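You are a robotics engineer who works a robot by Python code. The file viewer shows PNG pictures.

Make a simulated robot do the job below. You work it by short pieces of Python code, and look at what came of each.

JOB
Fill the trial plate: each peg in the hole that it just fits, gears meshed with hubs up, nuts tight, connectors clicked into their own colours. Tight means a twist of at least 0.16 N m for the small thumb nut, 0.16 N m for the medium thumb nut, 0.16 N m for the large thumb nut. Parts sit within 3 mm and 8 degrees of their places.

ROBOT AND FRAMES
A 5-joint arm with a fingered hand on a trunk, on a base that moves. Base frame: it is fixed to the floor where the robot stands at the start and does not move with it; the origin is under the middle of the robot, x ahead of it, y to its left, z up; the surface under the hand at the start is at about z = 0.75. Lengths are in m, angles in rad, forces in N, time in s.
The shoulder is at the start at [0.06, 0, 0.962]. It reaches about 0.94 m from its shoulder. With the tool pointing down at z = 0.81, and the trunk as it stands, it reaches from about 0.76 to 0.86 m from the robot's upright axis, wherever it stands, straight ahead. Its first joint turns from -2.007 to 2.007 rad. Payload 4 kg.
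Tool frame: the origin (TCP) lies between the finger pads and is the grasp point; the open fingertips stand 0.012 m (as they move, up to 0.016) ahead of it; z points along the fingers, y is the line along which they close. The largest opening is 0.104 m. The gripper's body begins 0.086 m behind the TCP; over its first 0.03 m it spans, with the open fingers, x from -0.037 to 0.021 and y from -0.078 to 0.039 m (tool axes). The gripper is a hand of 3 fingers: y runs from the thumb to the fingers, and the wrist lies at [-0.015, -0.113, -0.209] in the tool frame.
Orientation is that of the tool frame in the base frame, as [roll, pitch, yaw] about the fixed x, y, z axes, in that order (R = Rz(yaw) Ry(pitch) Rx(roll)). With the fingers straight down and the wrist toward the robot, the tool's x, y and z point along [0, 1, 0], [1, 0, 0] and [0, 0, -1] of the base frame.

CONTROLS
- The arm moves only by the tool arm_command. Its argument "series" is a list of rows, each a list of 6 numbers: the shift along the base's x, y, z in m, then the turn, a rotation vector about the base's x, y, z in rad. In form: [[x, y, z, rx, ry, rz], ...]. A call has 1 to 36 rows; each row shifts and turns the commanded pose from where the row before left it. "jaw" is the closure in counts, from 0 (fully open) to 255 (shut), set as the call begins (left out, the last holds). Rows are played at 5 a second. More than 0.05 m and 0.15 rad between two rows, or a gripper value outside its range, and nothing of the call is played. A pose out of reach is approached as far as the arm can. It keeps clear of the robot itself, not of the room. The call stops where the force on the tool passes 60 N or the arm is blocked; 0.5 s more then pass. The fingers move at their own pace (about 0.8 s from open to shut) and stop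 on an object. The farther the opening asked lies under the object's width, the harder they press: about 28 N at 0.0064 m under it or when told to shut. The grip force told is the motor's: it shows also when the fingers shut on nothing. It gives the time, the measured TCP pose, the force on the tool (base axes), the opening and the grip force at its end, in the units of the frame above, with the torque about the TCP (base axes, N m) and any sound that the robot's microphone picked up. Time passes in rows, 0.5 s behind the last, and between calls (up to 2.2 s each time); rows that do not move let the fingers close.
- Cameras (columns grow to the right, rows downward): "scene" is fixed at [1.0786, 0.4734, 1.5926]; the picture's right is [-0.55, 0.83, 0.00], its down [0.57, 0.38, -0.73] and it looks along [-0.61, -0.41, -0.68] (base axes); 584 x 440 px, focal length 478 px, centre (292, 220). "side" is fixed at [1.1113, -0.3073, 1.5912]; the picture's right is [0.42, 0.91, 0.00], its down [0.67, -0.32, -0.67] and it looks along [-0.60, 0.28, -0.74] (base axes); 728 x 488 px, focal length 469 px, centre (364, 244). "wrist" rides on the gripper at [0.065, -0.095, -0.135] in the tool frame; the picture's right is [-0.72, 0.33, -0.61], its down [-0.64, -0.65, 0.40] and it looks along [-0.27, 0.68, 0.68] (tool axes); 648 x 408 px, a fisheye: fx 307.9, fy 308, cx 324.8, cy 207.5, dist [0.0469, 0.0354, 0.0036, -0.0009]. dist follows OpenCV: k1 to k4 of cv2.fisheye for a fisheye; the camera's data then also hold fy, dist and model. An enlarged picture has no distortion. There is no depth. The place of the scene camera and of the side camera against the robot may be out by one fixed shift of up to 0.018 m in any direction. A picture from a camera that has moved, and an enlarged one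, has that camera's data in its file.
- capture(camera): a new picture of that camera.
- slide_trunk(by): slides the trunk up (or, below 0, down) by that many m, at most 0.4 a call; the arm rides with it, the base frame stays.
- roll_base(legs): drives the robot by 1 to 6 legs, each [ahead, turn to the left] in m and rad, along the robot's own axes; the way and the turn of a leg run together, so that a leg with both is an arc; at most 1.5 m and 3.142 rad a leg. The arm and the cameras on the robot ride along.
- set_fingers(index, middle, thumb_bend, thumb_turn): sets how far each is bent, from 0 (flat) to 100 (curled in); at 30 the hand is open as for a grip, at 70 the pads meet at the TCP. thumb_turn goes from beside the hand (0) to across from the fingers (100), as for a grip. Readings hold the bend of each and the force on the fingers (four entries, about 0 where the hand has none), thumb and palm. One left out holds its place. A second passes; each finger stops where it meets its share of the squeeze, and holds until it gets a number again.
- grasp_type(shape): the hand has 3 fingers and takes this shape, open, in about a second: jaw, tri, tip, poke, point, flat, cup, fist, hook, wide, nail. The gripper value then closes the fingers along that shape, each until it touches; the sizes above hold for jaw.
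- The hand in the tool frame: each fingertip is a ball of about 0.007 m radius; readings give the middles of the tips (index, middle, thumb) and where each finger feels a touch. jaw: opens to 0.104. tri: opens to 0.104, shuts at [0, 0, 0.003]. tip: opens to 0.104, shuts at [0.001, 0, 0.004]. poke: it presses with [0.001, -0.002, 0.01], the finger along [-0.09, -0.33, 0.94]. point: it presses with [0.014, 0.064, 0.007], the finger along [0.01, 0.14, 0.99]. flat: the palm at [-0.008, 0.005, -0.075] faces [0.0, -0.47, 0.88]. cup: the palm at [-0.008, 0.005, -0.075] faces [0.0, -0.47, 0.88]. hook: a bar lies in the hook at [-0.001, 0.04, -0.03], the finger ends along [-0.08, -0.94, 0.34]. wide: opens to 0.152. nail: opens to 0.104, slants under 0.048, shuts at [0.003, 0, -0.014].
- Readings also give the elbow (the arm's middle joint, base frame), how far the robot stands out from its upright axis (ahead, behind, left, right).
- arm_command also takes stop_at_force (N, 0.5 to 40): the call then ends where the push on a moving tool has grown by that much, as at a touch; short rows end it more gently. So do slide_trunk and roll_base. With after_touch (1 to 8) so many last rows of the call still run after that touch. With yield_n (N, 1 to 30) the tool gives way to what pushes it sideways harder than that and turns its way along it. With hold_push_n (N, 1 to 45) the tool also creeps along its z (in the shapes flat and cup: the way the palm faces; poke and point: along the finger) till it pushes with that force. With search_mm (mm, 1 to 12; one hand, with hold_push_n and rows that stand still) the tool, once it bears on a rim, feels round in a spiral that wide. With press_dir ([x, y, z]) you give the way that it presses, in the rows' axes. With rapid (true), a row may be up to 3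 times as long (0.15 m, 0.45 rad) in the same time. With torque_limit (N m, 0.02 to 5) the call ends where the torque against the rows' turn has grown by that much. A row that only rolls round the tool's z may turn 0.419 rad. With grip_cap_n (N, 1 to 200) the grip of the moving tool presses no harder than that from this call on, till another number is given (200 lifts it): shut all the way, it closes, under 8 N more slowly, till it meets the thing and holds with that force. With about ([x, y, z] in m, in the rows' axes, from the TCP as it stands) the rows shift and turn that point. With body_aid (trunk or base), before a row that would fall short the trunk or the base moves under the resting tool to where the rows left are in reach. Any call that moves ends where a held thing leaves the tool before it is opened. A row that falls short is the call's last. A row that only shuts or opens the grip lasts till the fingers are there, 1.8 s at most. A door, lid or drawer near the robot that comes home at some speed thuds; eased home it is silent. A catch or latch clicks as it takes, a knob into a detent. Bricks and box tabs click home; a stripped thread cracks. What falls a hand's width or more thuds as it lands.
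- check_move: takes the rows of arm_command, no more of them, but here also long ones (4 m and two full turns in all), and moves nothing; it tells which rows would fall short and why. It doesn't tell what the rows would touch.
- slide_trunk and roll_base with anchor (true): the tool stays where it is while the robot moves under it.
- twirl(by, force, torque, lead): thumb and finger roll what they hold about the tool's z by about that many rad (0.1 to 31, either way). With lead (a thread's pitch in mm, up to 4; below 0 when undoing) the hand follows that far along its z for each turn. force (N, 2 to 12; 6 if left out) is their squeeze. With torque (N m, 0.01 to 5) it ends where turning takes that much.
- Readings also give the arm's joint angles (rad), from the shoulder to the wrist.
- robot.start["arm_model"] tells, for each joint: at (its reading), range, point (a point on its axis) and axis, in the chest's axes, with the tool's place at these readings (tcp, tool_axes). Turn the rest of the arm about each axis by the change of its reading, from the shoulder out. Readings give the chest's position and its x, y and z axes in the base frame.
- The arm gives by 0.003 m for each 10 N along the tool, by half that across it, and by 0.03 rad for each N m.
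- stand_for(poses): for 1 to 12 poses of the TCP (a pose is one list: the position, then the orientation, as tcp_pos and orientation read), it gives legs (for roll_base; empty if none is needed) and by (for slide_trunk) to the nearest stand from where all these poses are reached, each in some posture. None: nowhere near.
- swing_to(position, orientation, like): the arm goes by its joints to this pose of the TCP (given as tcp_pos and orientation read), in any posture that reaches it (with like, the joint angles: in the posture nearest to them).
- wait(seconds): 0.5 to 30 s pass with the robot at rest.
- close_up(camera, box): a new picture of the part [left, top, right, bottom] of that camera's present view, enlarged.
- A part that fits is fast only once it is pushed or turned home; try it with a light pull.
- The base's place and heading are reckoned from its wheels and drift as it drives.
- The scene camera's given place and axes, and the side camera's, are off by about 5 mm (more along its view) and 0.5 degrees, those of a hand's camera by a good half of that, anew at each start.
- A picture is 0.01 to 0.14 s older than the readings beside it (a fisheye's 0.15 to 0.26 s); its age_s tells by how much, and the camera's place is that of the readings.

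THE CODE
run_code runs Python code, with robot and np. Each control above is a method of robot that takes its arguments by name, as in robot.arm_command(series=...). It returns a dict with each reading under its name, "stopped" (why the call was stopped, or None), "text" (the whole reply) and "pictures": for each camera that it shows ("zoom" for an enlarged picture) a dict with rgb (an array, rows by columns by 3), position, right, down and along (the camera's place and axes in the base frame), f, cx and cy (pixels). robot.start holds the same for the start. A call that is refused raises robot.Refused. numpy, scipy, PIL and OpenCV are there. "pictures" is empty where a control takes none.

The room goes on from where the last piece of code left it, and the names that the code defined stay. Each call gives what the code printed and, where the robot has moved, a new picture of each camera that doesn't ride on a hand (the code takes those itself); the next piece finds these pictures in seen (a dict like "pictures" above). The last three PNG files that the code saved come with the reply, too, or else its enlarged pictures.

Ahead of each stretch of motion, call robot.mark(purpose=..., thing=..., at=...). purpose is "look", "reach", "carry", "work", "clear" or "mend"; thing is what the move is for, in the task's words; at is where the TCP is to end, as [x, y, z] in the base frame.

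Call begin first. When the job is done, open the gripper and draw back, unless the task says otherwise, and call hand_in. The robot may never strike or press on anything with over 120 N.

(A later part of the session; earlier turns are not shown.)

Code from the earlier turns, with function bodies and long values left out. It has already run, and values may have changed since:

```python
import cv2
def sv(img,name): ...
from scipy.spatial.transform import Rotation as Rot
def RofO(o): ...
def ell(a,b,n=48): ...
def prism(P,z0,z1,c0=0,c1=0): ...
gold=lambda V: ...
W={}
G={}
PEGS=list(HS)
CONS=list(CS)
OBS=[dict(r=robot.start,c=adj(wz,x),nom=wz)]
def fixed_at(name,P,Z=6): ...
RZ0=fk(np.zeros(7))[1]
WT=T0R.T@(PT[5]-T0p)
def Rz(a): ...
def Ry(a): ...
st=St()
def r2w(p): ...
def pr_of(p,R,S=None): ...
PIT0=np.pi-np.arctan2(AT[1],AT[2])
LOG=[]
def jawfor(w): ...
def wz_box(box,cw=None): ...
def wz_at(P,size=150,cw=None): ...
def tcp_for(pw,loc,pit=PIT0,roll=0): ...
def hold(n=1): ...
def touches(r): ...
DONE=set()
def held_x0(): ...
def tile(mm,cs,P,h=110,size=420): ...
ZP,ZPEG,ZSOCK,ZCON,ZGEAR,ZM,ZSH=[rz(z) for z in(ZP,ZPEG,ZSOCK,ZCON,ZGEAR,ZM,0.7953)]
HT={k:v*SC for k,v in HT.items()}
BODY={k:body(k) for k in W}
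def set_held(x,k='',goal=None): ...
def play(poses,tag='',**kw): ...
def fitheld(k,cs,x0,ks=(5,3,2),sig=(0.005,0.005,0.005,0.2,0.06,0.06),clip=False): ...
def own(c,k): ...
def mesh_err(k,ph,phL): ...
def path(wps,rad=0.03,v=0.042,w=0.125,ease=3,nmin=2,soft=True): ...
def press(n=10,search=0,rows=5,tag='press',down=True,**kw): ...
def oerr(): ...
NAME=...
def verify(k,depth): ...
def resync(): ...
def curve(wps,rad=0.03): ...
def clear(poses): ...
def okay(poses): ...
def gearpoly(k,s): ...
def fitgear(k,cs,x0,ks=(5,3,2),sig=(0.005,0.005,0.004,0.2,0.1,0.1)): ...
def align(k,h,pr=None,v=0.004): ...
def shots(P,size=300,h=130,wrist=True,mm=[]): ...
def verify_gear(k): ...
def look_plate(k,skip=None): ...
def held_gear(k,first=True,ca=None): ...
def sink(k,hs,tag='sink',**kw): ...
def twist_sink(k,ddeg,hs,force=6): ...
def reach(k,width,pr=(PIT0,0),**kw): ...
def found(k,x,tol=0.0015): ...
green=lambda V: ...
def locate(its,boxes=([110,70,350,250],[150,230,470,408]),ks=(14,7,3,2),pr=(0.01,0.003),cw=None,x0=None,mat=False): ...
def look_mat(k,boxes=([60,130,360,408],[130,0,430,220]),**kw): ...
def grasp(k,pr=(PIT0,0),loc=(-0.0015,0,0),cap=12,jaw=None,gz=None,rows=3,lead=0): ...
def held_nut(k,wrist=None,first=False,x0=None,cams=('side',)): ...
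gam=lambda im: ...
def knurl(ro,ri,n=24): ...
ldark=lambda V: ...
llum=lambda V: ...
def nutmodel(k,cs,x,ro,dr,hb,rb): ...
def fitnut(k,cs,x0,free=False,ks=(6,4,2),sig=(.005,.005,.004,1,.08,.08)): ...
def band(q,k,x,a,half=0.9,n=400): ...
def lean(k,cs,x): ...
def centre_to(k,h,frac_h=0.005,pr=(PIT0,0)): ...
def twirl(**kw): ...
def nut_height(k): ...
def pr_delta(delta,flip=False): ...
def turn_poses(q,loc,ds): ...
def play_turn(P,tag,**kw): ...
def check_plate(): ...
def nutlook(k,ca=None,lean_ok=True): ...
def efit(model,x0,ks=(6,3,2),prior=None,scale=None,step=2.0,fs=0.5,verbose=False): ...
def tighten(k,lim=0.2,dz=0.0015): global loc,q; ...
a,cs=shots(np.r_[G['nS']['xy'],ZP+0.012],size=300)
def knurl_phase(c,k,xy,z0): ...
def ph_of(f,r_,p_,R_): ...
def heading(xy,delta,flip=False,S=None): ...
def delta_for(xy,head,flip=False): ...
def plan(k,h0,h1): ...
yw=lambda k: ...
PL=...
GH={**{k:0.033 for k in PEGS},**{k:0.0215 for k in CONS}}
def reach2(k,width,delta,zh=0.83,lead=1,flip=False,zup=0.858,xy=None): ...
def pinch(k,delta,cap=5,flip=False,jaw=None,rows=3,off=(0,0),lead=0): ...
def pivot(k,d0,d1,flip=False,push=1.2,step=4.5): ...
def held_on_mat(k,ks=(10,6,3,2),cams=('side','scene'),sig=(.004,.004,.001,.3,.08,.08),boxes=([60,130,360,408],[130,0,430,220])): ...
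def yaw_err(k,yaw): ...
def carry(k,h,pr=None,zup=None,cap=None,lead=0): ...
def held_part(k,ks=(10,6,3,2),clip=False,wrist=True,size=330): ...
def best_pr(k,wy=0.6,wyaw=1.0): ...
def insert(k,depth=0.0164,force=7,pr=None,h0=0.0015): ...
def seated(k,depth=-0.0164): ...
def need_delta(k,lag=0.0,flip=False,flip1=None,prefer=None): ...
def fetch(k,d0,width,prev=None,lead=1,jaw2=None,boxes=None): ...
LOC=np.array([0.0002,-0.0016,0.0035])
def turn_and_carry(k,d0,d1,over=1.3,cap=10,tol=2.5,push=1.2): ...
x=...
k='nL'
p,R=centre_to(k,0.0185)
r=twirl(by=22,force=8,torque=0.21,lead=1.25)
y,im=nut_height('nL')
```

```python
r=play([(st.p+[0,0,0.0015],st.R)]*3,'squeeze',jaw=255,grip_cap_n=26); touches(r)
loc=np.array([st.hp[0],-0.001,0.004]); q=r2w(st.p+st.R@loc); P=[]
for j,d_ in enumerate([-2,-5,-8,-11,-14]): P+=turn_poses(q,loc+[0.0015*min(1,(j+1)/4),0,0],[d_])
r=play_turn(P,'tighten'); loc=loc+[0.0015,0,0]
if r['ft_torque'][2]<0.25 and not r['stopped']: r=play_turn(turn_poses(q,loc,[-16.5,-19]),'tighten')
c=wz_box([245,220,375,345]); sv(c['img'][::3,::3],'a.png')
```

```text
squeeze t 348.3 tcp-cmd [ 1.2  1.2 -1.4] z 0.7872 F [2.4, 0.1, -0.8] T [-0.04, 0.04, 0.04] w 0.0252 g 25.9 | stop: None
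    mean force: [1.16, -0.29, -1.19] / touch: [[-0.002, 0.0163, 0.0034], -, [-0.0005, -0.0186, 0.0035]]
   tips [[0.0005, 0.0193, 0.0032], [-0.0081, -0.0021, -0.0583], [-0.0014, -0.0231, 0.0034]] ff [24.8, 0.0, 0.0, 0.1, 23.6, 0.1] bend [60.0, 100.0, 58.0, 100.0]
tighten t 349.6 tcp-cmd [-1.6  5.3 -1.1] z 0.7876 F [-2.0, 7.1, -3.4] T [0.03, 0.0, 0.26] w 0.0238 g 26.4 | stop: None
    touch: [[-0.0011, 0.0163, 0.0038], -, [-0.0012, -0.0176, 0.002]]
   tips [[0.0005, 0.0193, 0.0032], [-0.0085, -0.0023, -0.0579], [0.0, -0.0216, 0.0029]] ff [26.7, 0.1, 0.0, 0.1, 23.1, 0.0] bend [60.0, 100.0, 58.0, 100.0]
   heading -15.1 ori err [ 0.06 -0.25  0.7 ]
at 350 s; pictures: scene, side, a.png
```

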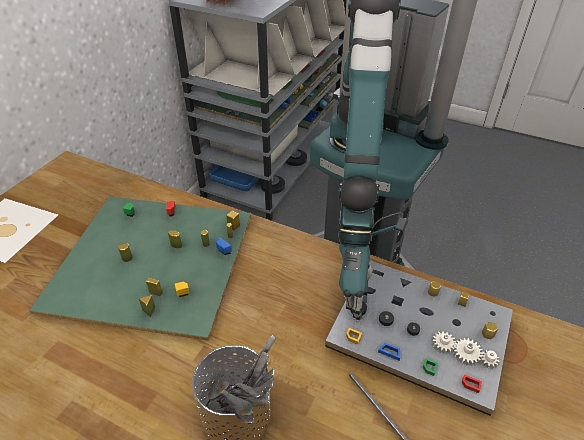

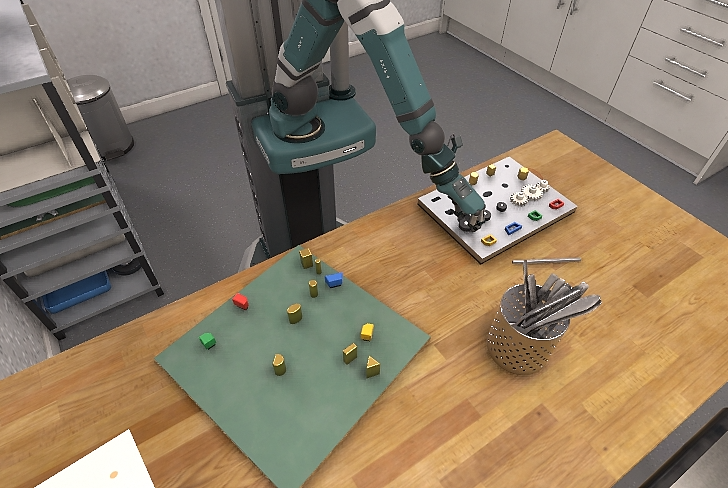

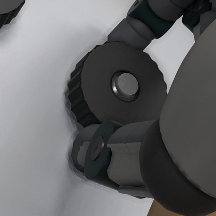

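```python
G['nL']['z']=ZP-0.0004; DONE.add('nL')
def fetch_round(k,d0,width,jaw2=None,prev=None,lead=1):
    reach2(k,width,d0,lead=lead); ims=[]
    if prev: ims.append(cv2.resize(seated(prev),(660,330)))
    b,x=look_mat(k); ims.append(b); sv(np.hstack(ims),'b.png')
    if not found(k,x): return None
    if not pinch(k,d0,jaw=jaw2,cap=10): return None
    if carry(k,0.006):
        x,im=held_part(k); sv(im,'a.png'); return x
k='rS'; x=fetch_round(k,np.radians(-20),0.044,jaw2=jawfor(0.024),lead=2); check_plate()
```

```text
reach t 354.7 tcp-cmd [1.7 1.7 1. ] z 0.8318 F [0.2, 0.5, -0.2] T [-0.02, 0.02, 0.0] w 0.0443 g 0.1 | stop: None
locate 0.16 0.99 729 shift [-2.4 -1.8  0.4] change [-1.9  0.1 -0.3] rot err [-0.26 -0.77  0.32]
part [-0.   0.2] 0.0 0.96 107
down t 356.0 tcp-cmd [0.7 1.8 0.1] z 0.7969 F [-0.7, 0.7, 0.3] T [-0.03, -0.01, 0.02] w 0.0239 g 0.0 | stop: None
close t 357.9 tcp-cmd [ 0.6  1.8 -0.1] z 0.7967 F [-0.1, 1.0, 0.3] T [-0.05, -0.01, -0.01] w 0.0049 g 10.1 | stop: None
    mean force: [0.09, 0.05, 0.18] / touch: [[0.0021, 0.0067, 0.0049], -, [0.0011, -0.005, 0.0033]]
   tips [[0.0, 0.0103, 0.0052], [-0.0093, -0.0026, -0.056], [0.0003, -0.0117, 0.003]] ff [10.0, 0.0, 0.1, 0.1, 10.2, 0.0] bend [66.0, 99.0, 68.0, 100.0]
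held [-8.9 -1.6 35.2] tilt [0. 0.] yaw -0.0 
CHECK: would fall short: row 8 (row 8: joint 3 at its end (1 is at the shoulder); short by 0.043 m and 0.105 rad; another posture of the arm reaches the last pose; with body_aid the robot looks for a place from which the rows are in reach)
plate moved [-0.05  0.05] -0.05 0.96 1720
at 358 s; pictures: scene, side, b.png
```

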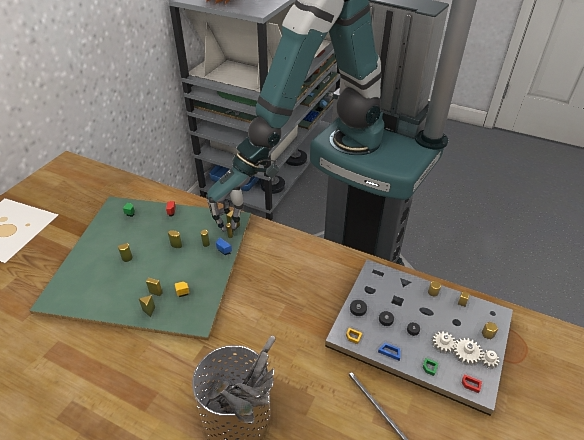

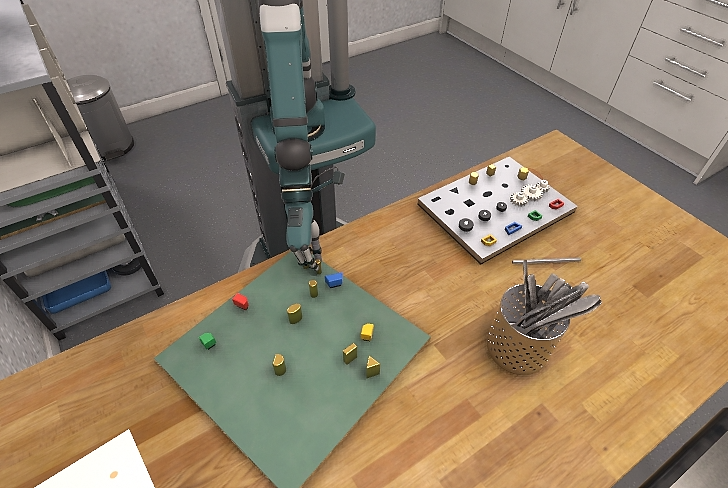

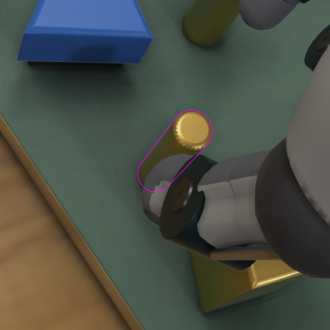

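```python
def bow(a,b,rmin=0.44):
    d=b[:2]-a[:2]; t=np.clip((st.S[:2]-a[:2])@d/max(d@d,1e-9),0,1); m=a[:2]+t*d-st.S[:2]; r=np.linalg.norm(m)
    if r>=rmin-0.02 or t<0.1 or t>0.9: return None
    return np.r_[st.S[:2]+m/r*(rmin+0.015),(a[2]+b[2])/2],t
def via(p0,pr0,p1,pr1,rad):
    wps=[(p0,)+tuple(pr0)]; rr=[rad[0]]; b=bow(p0,p1)
    if b: wps.append((b[0],)+tuple(np.array(pr0)+b[1]*(np.array(pr1)-pr0))); rr.append(0.2)
    return wps+[(p1,)+tuple(pr1)],rr+[rad[1]]
def carry_path(tgt,pit=PIT0,roll=0,zup=None,v=0.045):
    wps,rr=via(np.r_[st.p[:2],zup],pr_of(st.p,st.R),np.r_[tgt[:2],zup],(pit,roll),[(0.028,0.06),(0.06,0.028)])
    return path(wps+[(tgt,pit,roll)],rad=rr,v=v)
def reach2(k,width,delta,zh=0.83,lead=1,flip=False,zup=0.858,xy=None):
    pr=pr_delta(delta,flip); tgt=tcp_for(np.r_[W[k]['xy'] if xy is None else xy,ZM+GH[k]],LOC,*pr); hv=np.r_[tgt[:2],zh+st.t[2]]
    wps,rr=via(np.r_[st.p[:2],zup],pr_of(st.p,st.R),np.r_[hv[:2],zup],pr,[(0.025,0.06),(0.08,0.02)])
    P=hold(lead)+path(wps+[(hv,)+tuple(pr)],rad=rr,v=0.046); P+=P[-1:]
    if not okay(P): raise RuntimeError('path')
    robot.mark(purpose='reach',thing=NAME[k],at=list(tgt))
    r=play(P,'reach',jaw=jawfor(width)); resync(); return r
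print(oerr(),[np.degrees(Rot.from_matrix(RofO(l[1]['orientation'])@l[3].T).as_rotvec()).round(2) for l in LOG[-3:]])
if carry(k,0.006):
    x,im=held_part(k); sv(im,'a.png'); print(oerr())
```

```text
[-0.23 -0.57  0.22] [array([ 0.02, -0.71,  0.22]), array([-0.23, -0.57,  0.22]), array([-0.23, -0.57,  0.22])]
carry t 362.5 tcp-cmd [-0.   0.9  0. ] z 0.8164 F [0.4, 0.6, 0.2] T [-0.02, -0.03, -0.06] w 0.0035 g 9.2 | stop: None
    touch: [[0.0015, 0.0064, 0.0054], -, [0.0026, -0.0066, 0.0037]]
   tips [[0.0, 0.0103, 0.0052], [-0.0081, -0.0023, -0.0591], [0.0009, -0.0111, 0.0028]] ff [9.3, 0.0, 0.0, 0.0, 9.7, 0.0] bend [66.0, 100.0, 68.0, 100.0]
locate 0.19 0.96 276 shift [ 0.3 -2.1  0.8] change [ 2.7 -0.2  0.4] rot err [ 0.06 -0.   -0.16]
fit 0.17 0.9 311 held [-7.4 -2.9 35.6] tilt [-3.7  3.1] yaw 75.8 ('off', array([-4.6,  0.8]), 'h', np.float64(5.7))
yaw error 0.0
[ 0.5   0.11 -0.38]
at 363 s; pictures: scene, side, a.png
```

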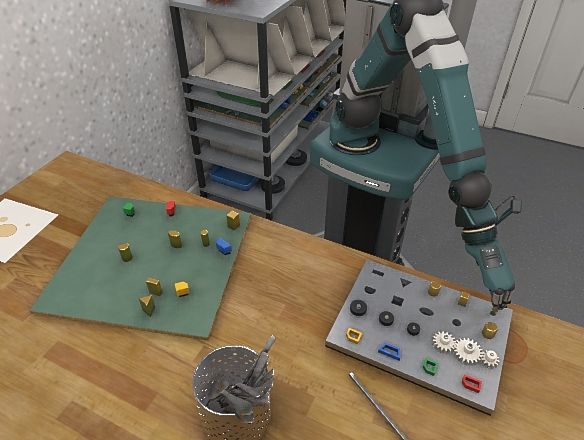

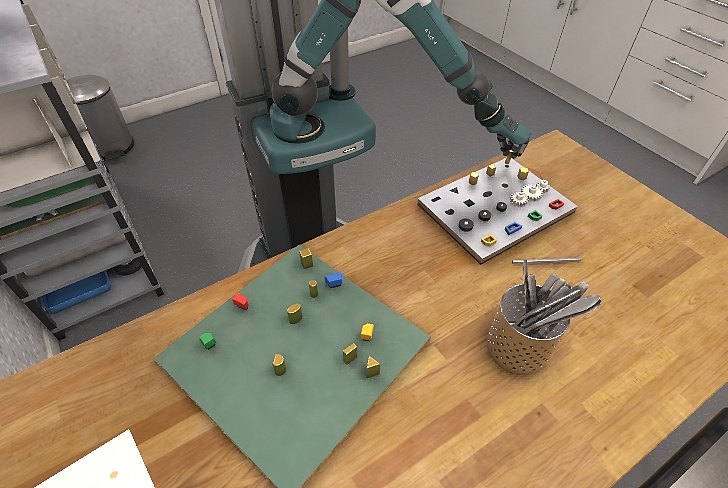

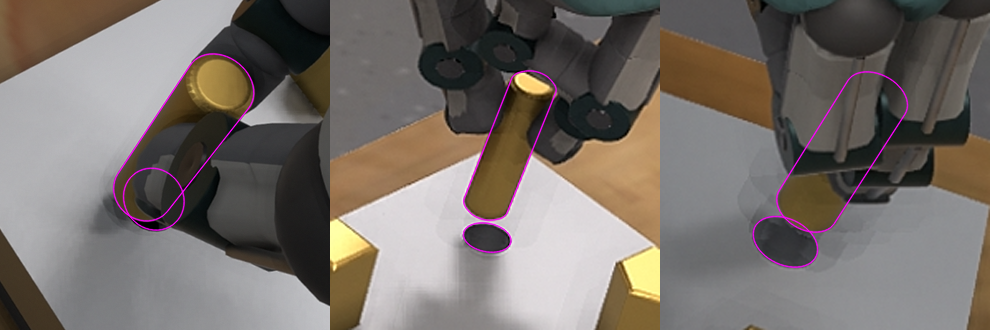

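```python
ft=insert(k,h0=0.002)
x,im=held_part(k,ks=(6,3,2),clip=True,wrist=False); sv(im,'a.png')
```

```text
left: lean about pinch, across, yaw [-0. -0.  0.]
insert t 365.8 tcp-cmd [ 1.4  1.  -0.2] z 0.7932 F [-0.1, -0.4, 0.1] T [-0.03, 0.04, -0.01] w 0.0035 g 10.0 | stop: None
    touch: [[0.0017, 0.0063, 0.0051], -, [0.001, -0.0062, 0.0033]]
   tips [[0.0, 0.0103, 0.0052], [-0.0081, -0.0023, -0.0591], [0.0009, -0.0111, 0.0028]] ff [10.3, 0.0, 0.0, 0.0, 10.8, 0.0] bend [66.0, 100.0, 68.0, 100.0]
   foot at -17.4
fit 0.24 0.84 73 held [-8.2 -2.6 36.8] tilt [0.6 0.9] yaw 76.0 ('off', array([ 0.5, -0.1]), 'h', np.float64(-18.8))
yaw error 0.0
at 366 s; pictures: scene, side, a.png
```

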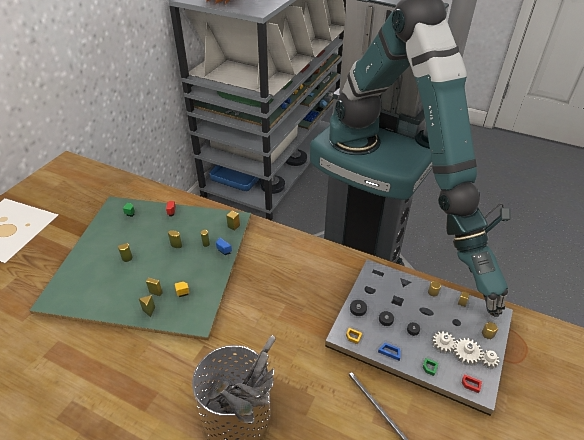

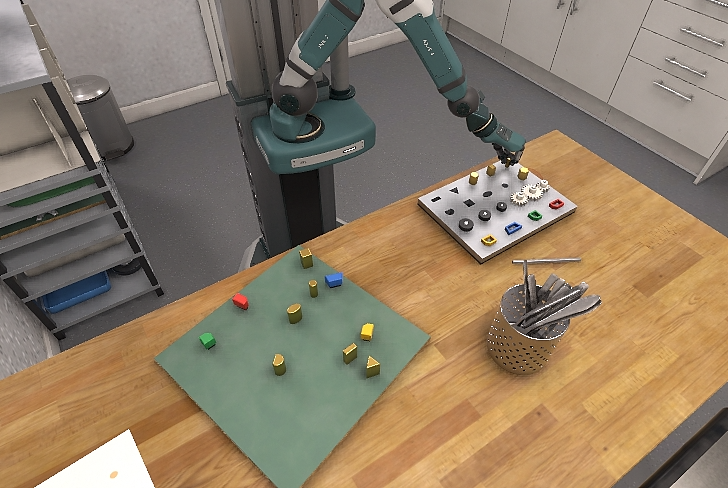

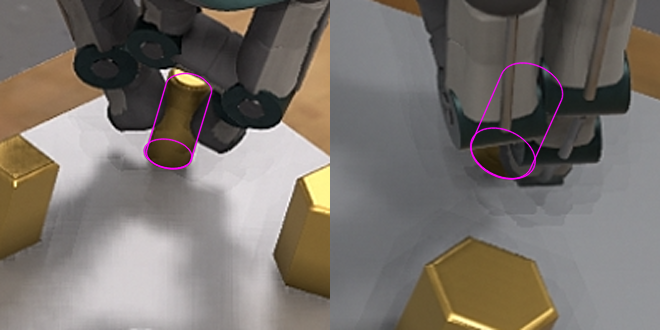

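```python
def good(x,k): 
    ok=st.fit['inl']>0.75 and st.fit['n']>200 and np.linalg.norm(x[:2]-G[k]['xy'])<0.006 and np.abs(np.degrees(x[4:])).max()<6 and abs(yaw_err(k,x[3]))<3 and x[2]-(ZSOCK if k in CONS else ZP)>0.002
    if not ok: print('LOOK FIRST')
    return ok
k='rM'; x=fetch_round(k,0.0,0.030,prev='rS')
if x is not None and good(x,k):
    ft=insert(k,h0=0.002); x,im=held_part(k,ks=(6,3,2),clip=True,wrist=False); sv(im,'a.png')
```

```text
reach t 371.2 tcp-cmd [-0.7  0.9  2.4] z 0.8332 F [0.6, 0.3, -0.1] T [0.0, -0.03, -0.02] w 0.0314 g 0.0 | stop: None
fit 0.14 0.98 177 rS off [0.6 0.1] foot -16.9 yaw -0.0 tilt [-0.2 -0.4]
locate 0.23 0.99 693 shift [-1.9 -2.   1.5] change [-2.3  0.1  0.7] rot err [-0.16 -0.71  0.2 ]
part [-0.1  0.1] 0.0 0.89 176
down t 372.3 tcp-cmd [-1.   0.4 -3.8] z 0.7943 F [-0.2, -0.1, -0.6] T [0.0, 0.0, -0.02] w 0.0314 g 0.1 | stop: None
close t 374.4 tcp-cmd [-1.1  0.5 -3.7] z 0.7944 F [0.2, 0.6, -0.6] T [0.01, -0.02, -0.01] w 0.0118 g 9.6 | stop: None
    mean force: [0.1, 0.02, -0.17] / touch: [[0.0003, 0.0061, 0.0043], -, [-0.0006, -0.0103, 0.003]]
   tips [[0.0013, 0.0108, 0.003], [-0.01, -0.0033, -0.0549], [0.0005, -0.0158, 0.002]] ff [9.9, 0.1, 0.0, 0.0, 9.8, 0.1] bend [66.0, 98.0, 64.0, 100.0]
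held [ 0.2 -1.6 36.5] tilt [0. 0.] yaw -0.0 
carry t 378.6 tcp-cmd [ 0.9  2.5 -1.5] z 0.8162 F [0.2, -0.3, -0.1] T [-0.01, 0.05, 0.0] w 0.0119 g 9.5 | stop: None
    touch: [[0.0007, 0.0066, 0.0038], -, [0.0003, -0.0095, 0.0025]]
   tips [[0.0013, 0.0108, 0.003], [-0.0087, -0.0021, -0.059], [0.0003, -0.0152, 0.0025]] ff [9.5, 0.0, 0.1, 0.0, 9.4, 0.0] bend [67.0, 100.0, 64.0, 100.0]
locate 0.35 0.88 1207 shift [-0.1 -3.5  1.3] change [ 1.8 -1.5 -0.3] rot err [ 0.14 -0.    0.1 ]
fit 0.27 0.78 372 held [ 0.6 -3.4 33.9] tilt [-0.6 -0.5] yaw 68.4 ('off', array([-3.3,  0.4]), 'h', np.float64(8.9))
yaw error 0.0
left: lean about pinch, across, yaw [ 0. -0.  0.]
insert t 381.8 tcp-cmd [0.5 3.  1.3] z 0.7927 F [-1.4, 0.2, 6.1] T [-0.01, 0.03, 0.0] w 0.0124 g 10.2 | stop: None
    touch: [[0.001, 0.0062, 0.0038], -, [-0.0002, -0.0101, 0.0033]]
   tips [[0.0013, 0.0098, 0.0038], [-0.0087, -0.0021, -0.059], [0.0006, -0.0162, 0.0023]] ff [9.8, 0.0, 0.1, 0.0, 11.1, 0.0] bend [67.0, 100.0, 63.0, 100.0]
   foot at -17.4
fit 0.19 0.91 149 held [ 0.2 -3.1 33.1] tilt [-0.1 -0.1] yaw 66.9 ('off', array([ 0.5, -0.1]), 'h', np.float64(-16.6))
yaw error 0.0
at 382 s; pictures: scene, side, b.png, a.png
```

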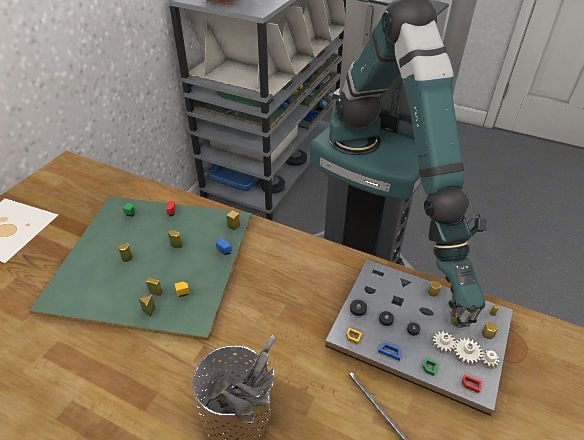

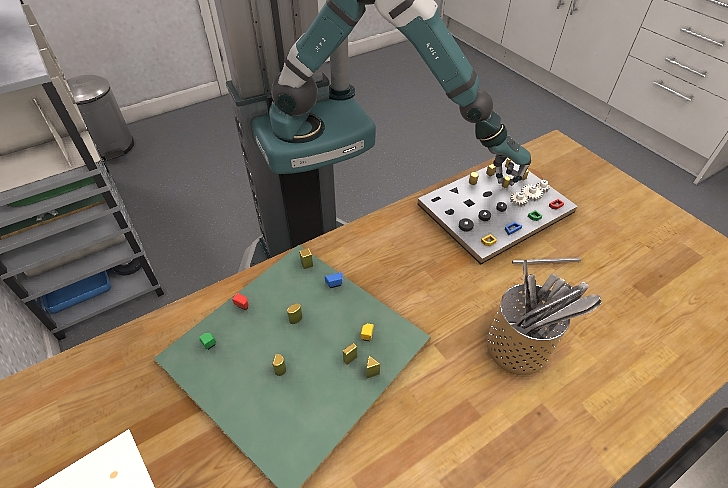

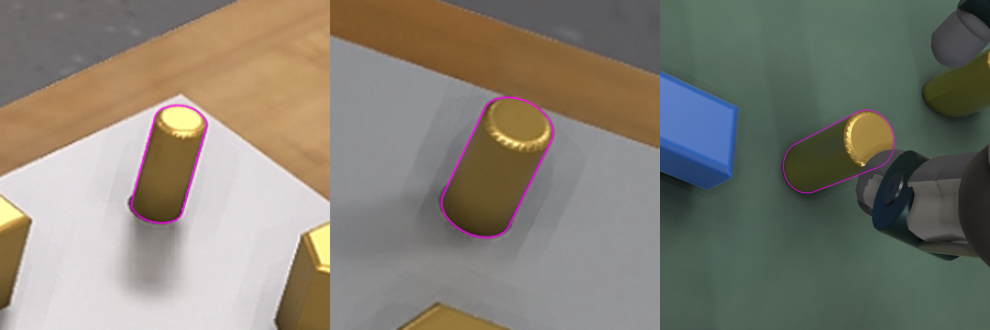

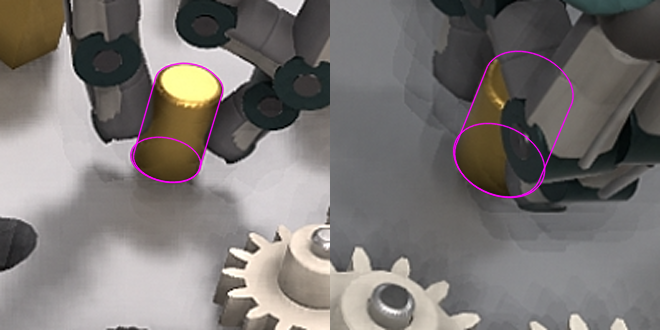

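```python
def reach2(k,width,delta,zh=0.83,lead=1,flip=False,zup=0.858,xy=None):
    pr=pr_delta(delta,flip); tgt=tcp_for(np.r_[W[k]['xy'] if xy is None else xy,ZM+GH[k]],LOC,*pr); hv=np.r_[tgt[:2],zh+st.t[2]]
    wps,rr=via(np.r_[st.p[:2],zup],pr_of(st.p,st.R),np.r_[hv[:2],zup],pr,[(0.025,0.06),(0.08,0.02)])
    P=hold(lead)+path(wps+[(hv,)+tuple(pr)],rad=rr,v=0.046); P+=P[-1:]*2
    if not okay(P): raise RuntimeError('path')
    robot.mark(purpose='reach',thing=NAME[k],at=list(tgt))
    r=play(P,'reach',jaw=jawfor(width)); return r
def fetch(k,d0,width,prev=None,lead=1,jaw2=None,cap=5,**kw):
    reach2(k,width,d0,lead=lead,**kw); ims=[]
    if prev: ims.append(cv2.resize(seated(prev) if prev in PEGS else seated_con(prev),(660,330)))
    b,x=look_mat(k); ims.append(b); sv(np.hstack(ims),'c.png')
    if not found(k,x): return None
    if not pinch(k,d0,jaw=jaw2,cap=cap,flip=kw.get('flip',False)): return None
    x,im=held_on_mat(k); sv(im,'b.png'); W[k]['xy']=x[:2]; W[k]['yaw']=x[3]; return x
k='oval'; x=fetch(k,PL[k][0],0.031,prev='rM')
if x is not None:
    d1=need_delta(k,prefer=PL[k][1]); print(np.degrees(d1))
    x=turn_and_carry(k,PL[k][0],d1,over=2.5)
```

```text
reach t 387.9 tcp-cmd [ 1.5  0.2 -1.9] z 0.8294 F [-0.5, 0.2, 0.0] T [0.0, 0.01, -0.02] w 0.0327 g 0.1 | stop: None
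    mean force: [-0.01, -0.27, -0.31]
fit 0.16 0.98 227 rM off [0.4 0.1] foot -16.6 yaw -0.0 tilt [-0.1 -0.3]
locate 0.23 0.94 696 shift [-1.8 -1.8  3.6] change [-1.7  1.7  2.3] rot err [ 0.01 -0.45  0.32]
part [-0.1 -0. ] 0.1 0.88 283
down t 388.9 tcp-cmd [ 1.8  0.3 -0.8] z 0.799 F [-0.2, 0.7, -0.3] T [-0.01, 0.02, -0.01] w 0.0327 g 0.0 | stop: None
close t 390.9 tcp-cmd [ 1.8  0.6 -0.5] z 0.7993 F [-0.4, 0.1, -0.1] T [0.04, -0.01, 0.02] w 0.014 g 5.3 | stop: None
    mean force: [0.43, 0.19, 0.21] / touch: [[0.0014, 0.0072, 0.0042], -, [-0.0004, -0.0107, 0.0029]]
   tips [[0.0011, 0.0115, 0.0043], [-0.0083, -0.0031, -0.0537], [0.0002, -0.0169, 0.003]] ff [4.3, 0.0, 0.0, 0.0, 4.1, 0.0] bend [65.0, 98.0, 63.0, 100.0]
held [16.8 -1.6 32. ] tilt [0. 0.] yaw 13.3 
locate 0.21 0.98 667 shift [-1.  -2.3  3.7] change [ 0.7 -0.6  0.1] rot err [ 0.12 -0.42  0.26]
fit 0.36 0.89 477 moved [-1.1 -0.1] z -0.1 yaw diff 2.2
held [16.3 -2.1 32.3] tilt [ 0.3 -1. ] yaw 15.5 
-35.61081669145006
pivot t 395.1 tcp-cmd [ 1.1  1.4 -3.6] z 0.7958 F [1.0, -1.1, 1.9] T [0.01, -0.02, -0.02] w 0.0145 g 5.1 | stop: None
    touch: [[-0.0007, 0.0077, 0.0039], -, [0.0016, -0.0114, 0.0027]]
   tips [[0.0011, 0.0115, 0.0043], [-0.0082, -0.0021, -0.0575], [0.001, -0.0168, 0.0025]] ff [5.0, 0.1, 0.0, 0.0, 4.4, 0.0] bend [65.0, 100.0, 63.0, 100.0]
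hand turned -77.6
held [-19.7  -1.2  29.6] tilt [0. 0.] yaw -62.2 
locate 0.21 0.99 604 shift [-1.2  0.3  5.2] change [-0.1  2.6  1.5] rot err [-0.4  -0.4   0.17]
fit 0.32 0.91 481 moved [ 0.1 -0.9] z -0.3 yaw diff 8.6
held [-18.4  -2.7  29.1] tilt [ 0.3 -0.9] yaw -53.5 
yaw error to come 5.9
HOLD
at 395 s; pictures: scene, side, c.png, b.png
```

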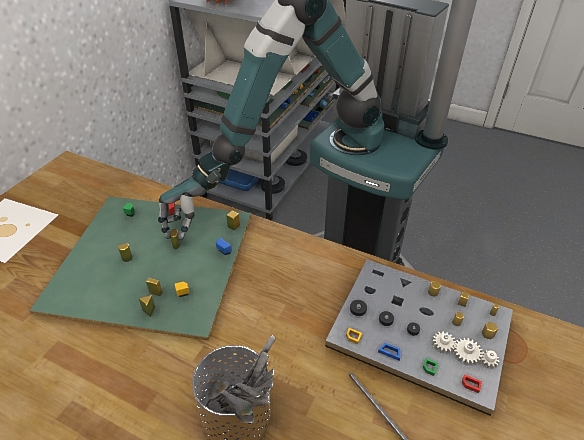

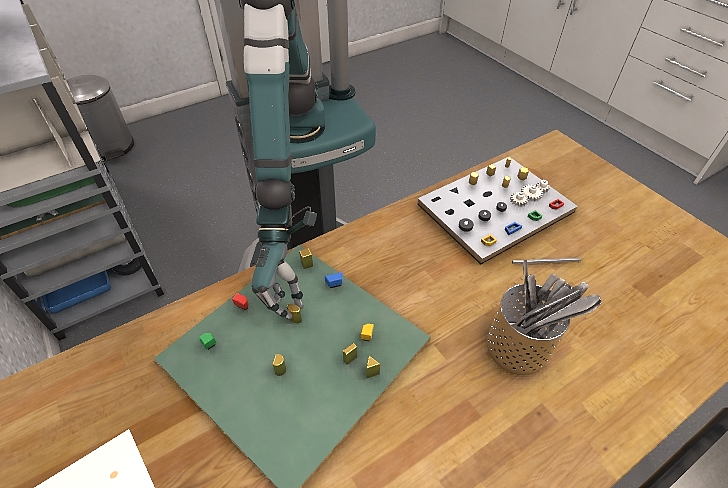

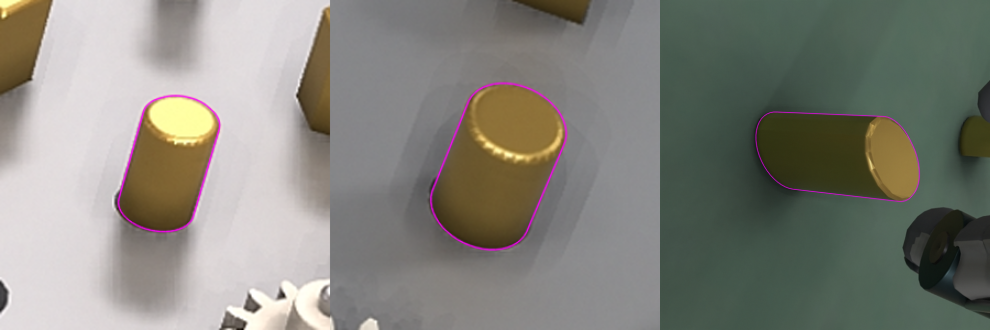

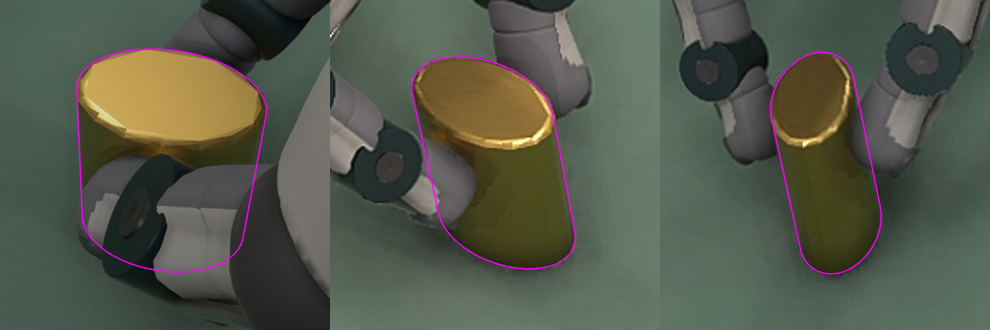

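```python
dnow=d1-np.radians(2.5)
x=turn_and_carry(k,dnow,dnow-np.radians(4.0),over=0,push=0,tol=3.5)
```

```text
pivot t 396.1 tcp-cmd [ 1.   1.4 -3.8] z 0.7953 F [0.7, -0.8, 1.4] T [-0.01, 0.01, 0.0] w 0.0145 g 4.8 | stop: None
    touch: [[-0.0001, 0.0065, 0.0033], -, [0.0004, -0.0115, 0.0024]]
   tips [[0.0011, 0.0115, 0.0043], [-0.0082, -0.0021, -0.0575], [0.001, -0.0168, 0.0025]] ff [5.0, 0.0, 0.1, 0.0, 4.3, 0.0] bend [65.0, 100.0, 63.0, 100.0]
hand turned -4.1
held [-21.2  -2.7  26.5] tilt [0. 0.] yaw -57.6 
locate 0.19 0.99 590 shift [-1.2  0.6  5.5] change [-0.   0.3  0.4] rot err [-0.61 -0.03  0.35]
fit 0.35 0.9 489 moved [-0.5 -0.2] z -0.2 yaw diff 0.8
held [-21.3  -3.1  26.1] tilt [ 0.2 -0.2] yaw -56.9 
yaw error to come 2.6
CHECK: would fall short: row 9, 10, 11, 12, 13, 17 (row 9: joint 3 at its end (1 is at the shoulder); short by 0.023 m and 0.035 rad; another posture of the arm reaches the last pose; with body_aid the robot looks for a place from which the rows are in reach)
at 396 s; pictures: scene, side, b.png
```

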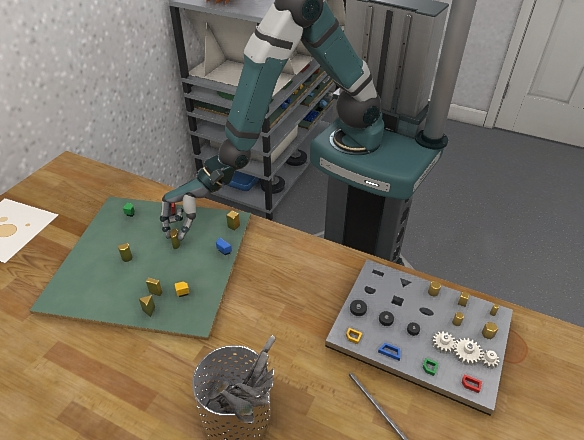

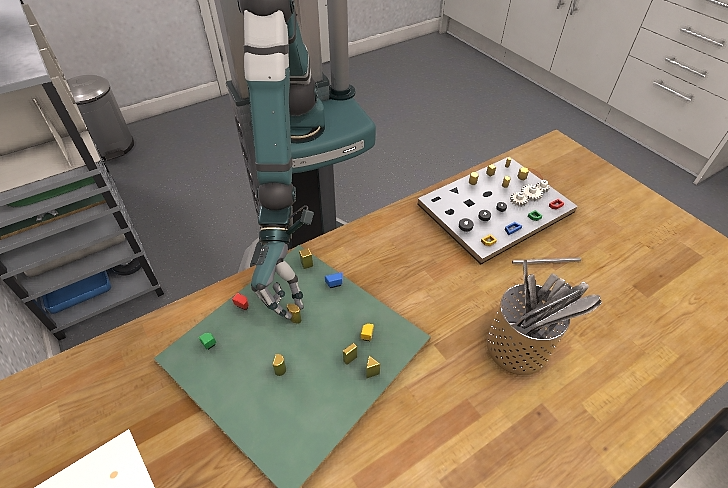

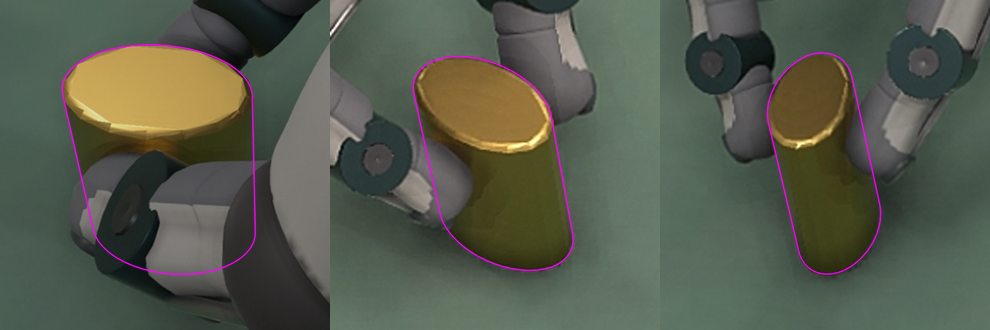

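```python
def via(p0,pr0,p1,pr1,rad):
    off=max(-(Ry(q[0])@Rz(q[1])@RZ0@WT)[0] for q in(pr0,pr1)); h=min(abs(p0[2]+(Ry(q[0])@Rz(q[1])@RZ0@WT)[2]-st.S[2]) for q in(pr0,pr1))
    rmin=max(0.40,off+np.sqrt(max(0.325**2-h*h,0.04)))
    wps=[(p0,)+tuple(pr0)]; rr=[rad[0]]; b=bow(p0,p1,rmin)
    if b: wps.append((b[0],)+tuple(np.array(pr0)+b[1]*(np.array(pr1)-pr0))); rr.append(0.15)
    return wps+[(p1,)+tuple(pr1)],rr+[rad[1]]
if carry(k,0.006,cap=10,lead=1):
    x,im=held_part(k); sv(im,'a.png')
```

```text
carry t 401.1 tcp-cmd [ 0.9  2.8 -4.5] z 0.8143 F [-0.1, 0.0, -1.3] T [-0.05, -0.04, 0.0] w 0.0115 g 10.1 | stop: None
    touch: [[0.0011, 0.0079, 0.0038], -, [0.0017, -0.0104, 0.0031]]
   tips [[0.0011, 0.0115, 0.0043], [-0.0078, -0.0014, -0.0593], [-0.0001, -0.016, 0.0034]] ff [9.0, 0.1, 0.1, 0.0, 9.1, 0.0] bend [65.0, 100.0, 64.0, 100.0]
locate 0.29 0.9 1750 shift [-0.7 -1.   5.3] change [ 0.4 -1.7 -0.3] rot err [ 0.33 -0.37  0.03]
fit 0.45 0.73 406 held [-19.2  -2.8  29.2] tilt [5.6 0.6] yaw 11.8 ('off', array([-0. ,  5.2]), 'h', np.float64(5.5))
yaw error 4.0
at 401 s; pictures: scene, side, a.png
```

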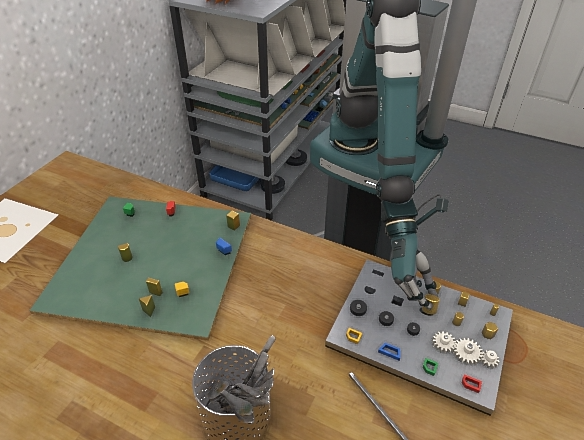

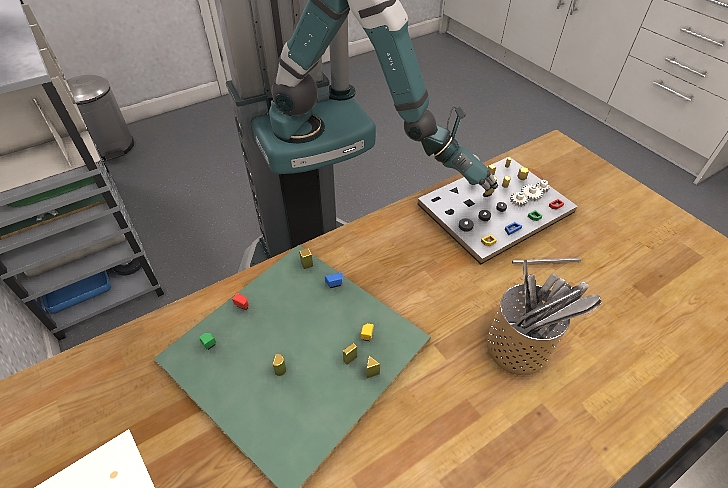

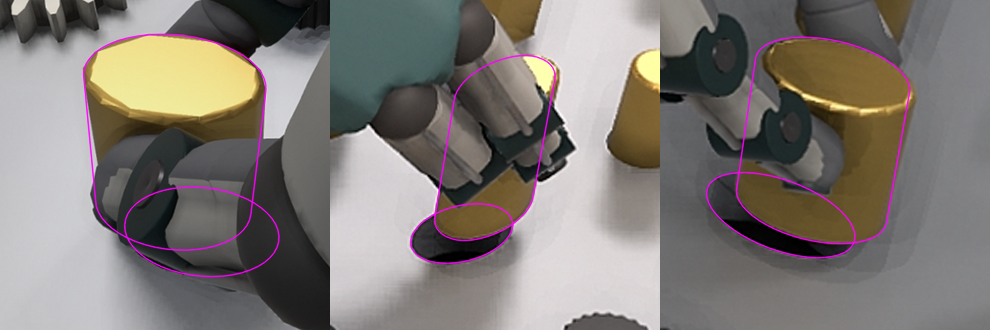

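```python
best=None
for n in(14,16,20):
    BODY[k]=[(prism(ell(*(W[k]['s']*1.008),n),0.0006,HT[k],0.001,0.001),True,gold)]
    x0=held_x0(); mid=x0[:3]+[0,0,0.022]
    if best is None: cs=[wz_at(mid,125,OBS[-1]['c'])]+[fixed_at(n_,mid) for n_ in('side','scene')]
    x,i,mm=fitheld(k,cs,x0,ks=(6,3,2),sig=(.004,.004,.003,.2,.08,.08)); print(n,((x[:2]-G[k]['xy'])*1000).round(1),np.degrees(x[3:]).round(1))
    if best is None or i['med']<best[0]: best=(i['med'],x,mm,BODY[k])
_,x,mm,BODY[k]=best; set_held(x,goal=G[k]['xy']); print(yaw_err(k,x[3]))
pr=best_pr(k,wy=1,wyaw=0.8)
sv(tile(mm,cs,x[:3]+[0,0,0.015],h=125,size=330),'a.png')
```

```text
fit 0.53 0.68 387 14 [0.  5.5] [11.8  6.2  0.6]
fit 0.37 0.79 409 16 [0.1 5.1] [12.   5.4  0.4]
fit 0.47 0.74 411 20 [-0.   5.2] [12.   5.6  0.7]
held [-19.3  -2.6  29.1] tilt [5.4 0.4] yaw 12.0 ('off', array([0.1, 5.1]), 'h', np.float64(5.5))
4.222675457385861
left: lean about pinch, across, yaw [2.1 1.9 5. ]
at 401 s; pictures: a.png
```

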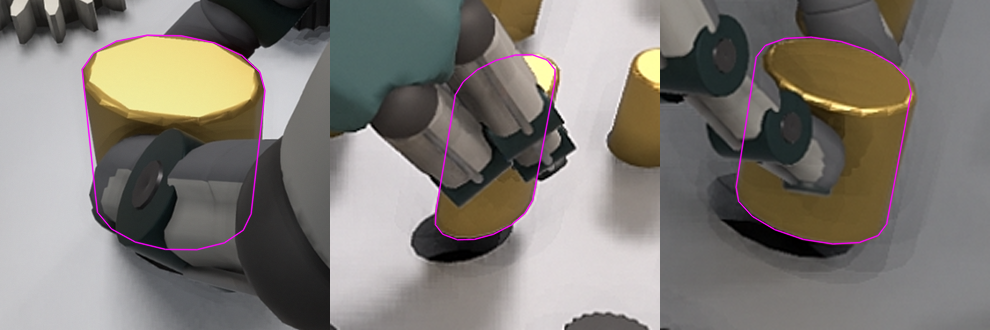

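```python
ft=insert(k,pr=best_pr(k,wy=0.7,wyaw=0.7),h0=0.0028)
x,im=held_part(k,ks=(6,3,2),clip=True); sv(im,'a.png')
```

```text
left: lean about pinch, across, yaw [3.  1.3 4.7]
insert t 404.2 tcp-cmd [ 1.4  1.4 -3.6] z 0.7925 F [-1.2, -0.6, -0.4] T [0.0, 0.04, -0.06] w 0.0116 g 10.7 | stop: None
    touch: [[0.0012, 0.0082, 0.0038], -, [0.0008, -0.0106, 0.0029]]
   tips [[0.0011, 0.0115, 0.0043], [-0.0078, -0.0014, -0.0593], [0.001, -0.0155, 0.0031]] ff [9.0, 0.0, 0.1, 0.1, 9.9, 0.0] bend [65.0, 100.0, 64.0, 100.0]
   foot at -17.4
locate 0.29 0.88 1848 shift [-1.  -1.3  3.5] change [-0.3 -0.3 -1.8] rot err [ 0.48 -0.07 -0.02]
fit 0.31 0.9 329 held [-20.9  -1.9  28.4] tilt [-0.3  1.2] yaw 8.8 ('off', array([0.2, 0.3]), 'h', np.float64(-16.2))
yaw error 0.9
at 404 s; pictures: scene, side, a.png
```

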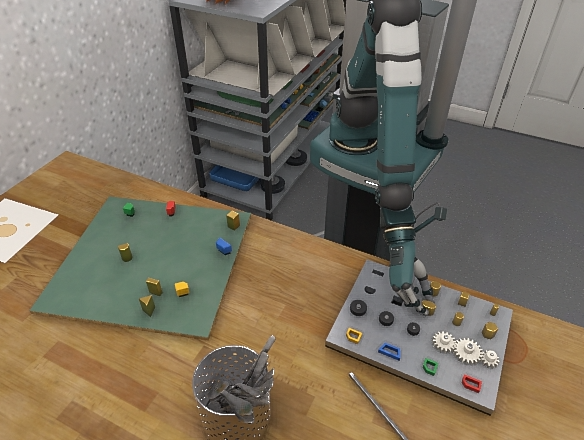

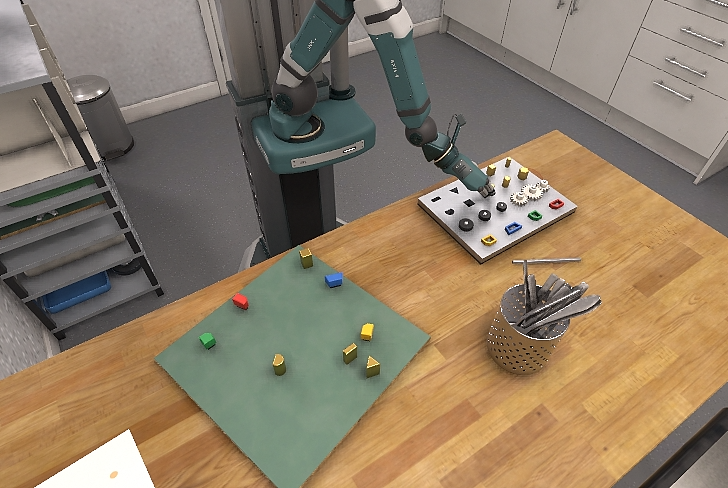

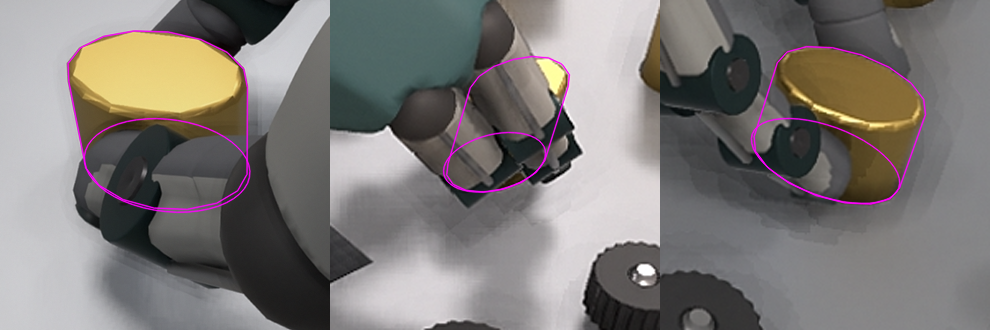

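```python
LOC=np.array([0.0001,-0.0021,0.0035])
k='tri'; d0=PL[k][0]; vdir=np.array([np.cos(W[k]['yaw']),np.sin(W[k]['yaw'])]); off=vdir*W[k]['s'][0]*0.25
reach2(k,0.033,d0,xy=W[k]['xy']+off,zup=0.862); a=seated('oval'); b,x=look_mat(k); sv(np.hstack([cv2.resize(a,(660,330)),b]),'b.png')
if found(k,x):
    pr=pr_delta(d0); tgt=tcp_for(np.r_[W[k]['xy']+off,ZM+GH[k]],LOC,*pr)
    P=path([(np.r_[tgt[:2],st.p[2]-0.006],)+tuple(pr),(tgt,)+tuple(pr)],rad=0.005,v=0.02,ease=2,soft=True)
    r=play(P,'down'); touches(r); x,im=held_on_mat(k); sv(im,'a.png')
    V=st.hp+st.hR@np.r_[W[k]['s'][0],0,GH[k]]; Fc=st.hp+st.hR@np.r_[-W[k]['s'][0]/2,0,GH[k]]; print('edge in tool',V*1000,'face middle',Fc*1000)
```

```text
reach t 409.9 tcp-cmd [-0.1  0.8 -5.4] z 0.8281 F [0.2, 0.1, -0.3] T [0.03, 0.01, 0.02] w 0.0334 g 0.1 | stop: None
    mean force: [-0.18, 0.2, -0.04]
fit 0.15 0.94 279 oval off [ 0.2 -0. ] foot -16.5 yaw 1.6 tilt [ 0.2 -0.3]
locate 0.19 0.96 334 shift [-0.4 -1.8  6.2] change [ 0.6 -0.5  2.7] rot err [ 0.04 -0.58 -0.06]
part [-0.  -0.1] -0.1 1.0 308
down t 411.0 tcp-cmd [-0.1  1.4 -5. ] z 0.7978 F [-0.7, 0.3, -0.5] T [-0.02, -0.02, 0.02] w 0.0334 g 0.0 | stop: None
   tips [[0.0003, 0.0236, 0.0042], [-0.0089, -0.0044, -0.0464], [-0.0002, -0.0241, 0.0032]] ff [0.0, 0.0, 0.1, 0.0, 0.0, 0.0] bend [56.0, 93.0, 57.0, 100.0]
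locate 0.18 0.96 367 shift [-1.  -1.5  5.5] change [-0.6  0.4 -0.6] rot err [ 0.04 -0.61 -0.02]
fit 0.18 0.97 610 moved [-0.  -0.1] z -0.2 yaw diff -0.1
held [ 2.4  1.1 37.3] tilt [-0.2  0. ] yaw 174.2 
edge in tool [  0.5058 -14.4009   4.3485] face middle [0.4452 8.8811 4.3438]
at 411 s; pictures: scene, side, b.png, a.png
```

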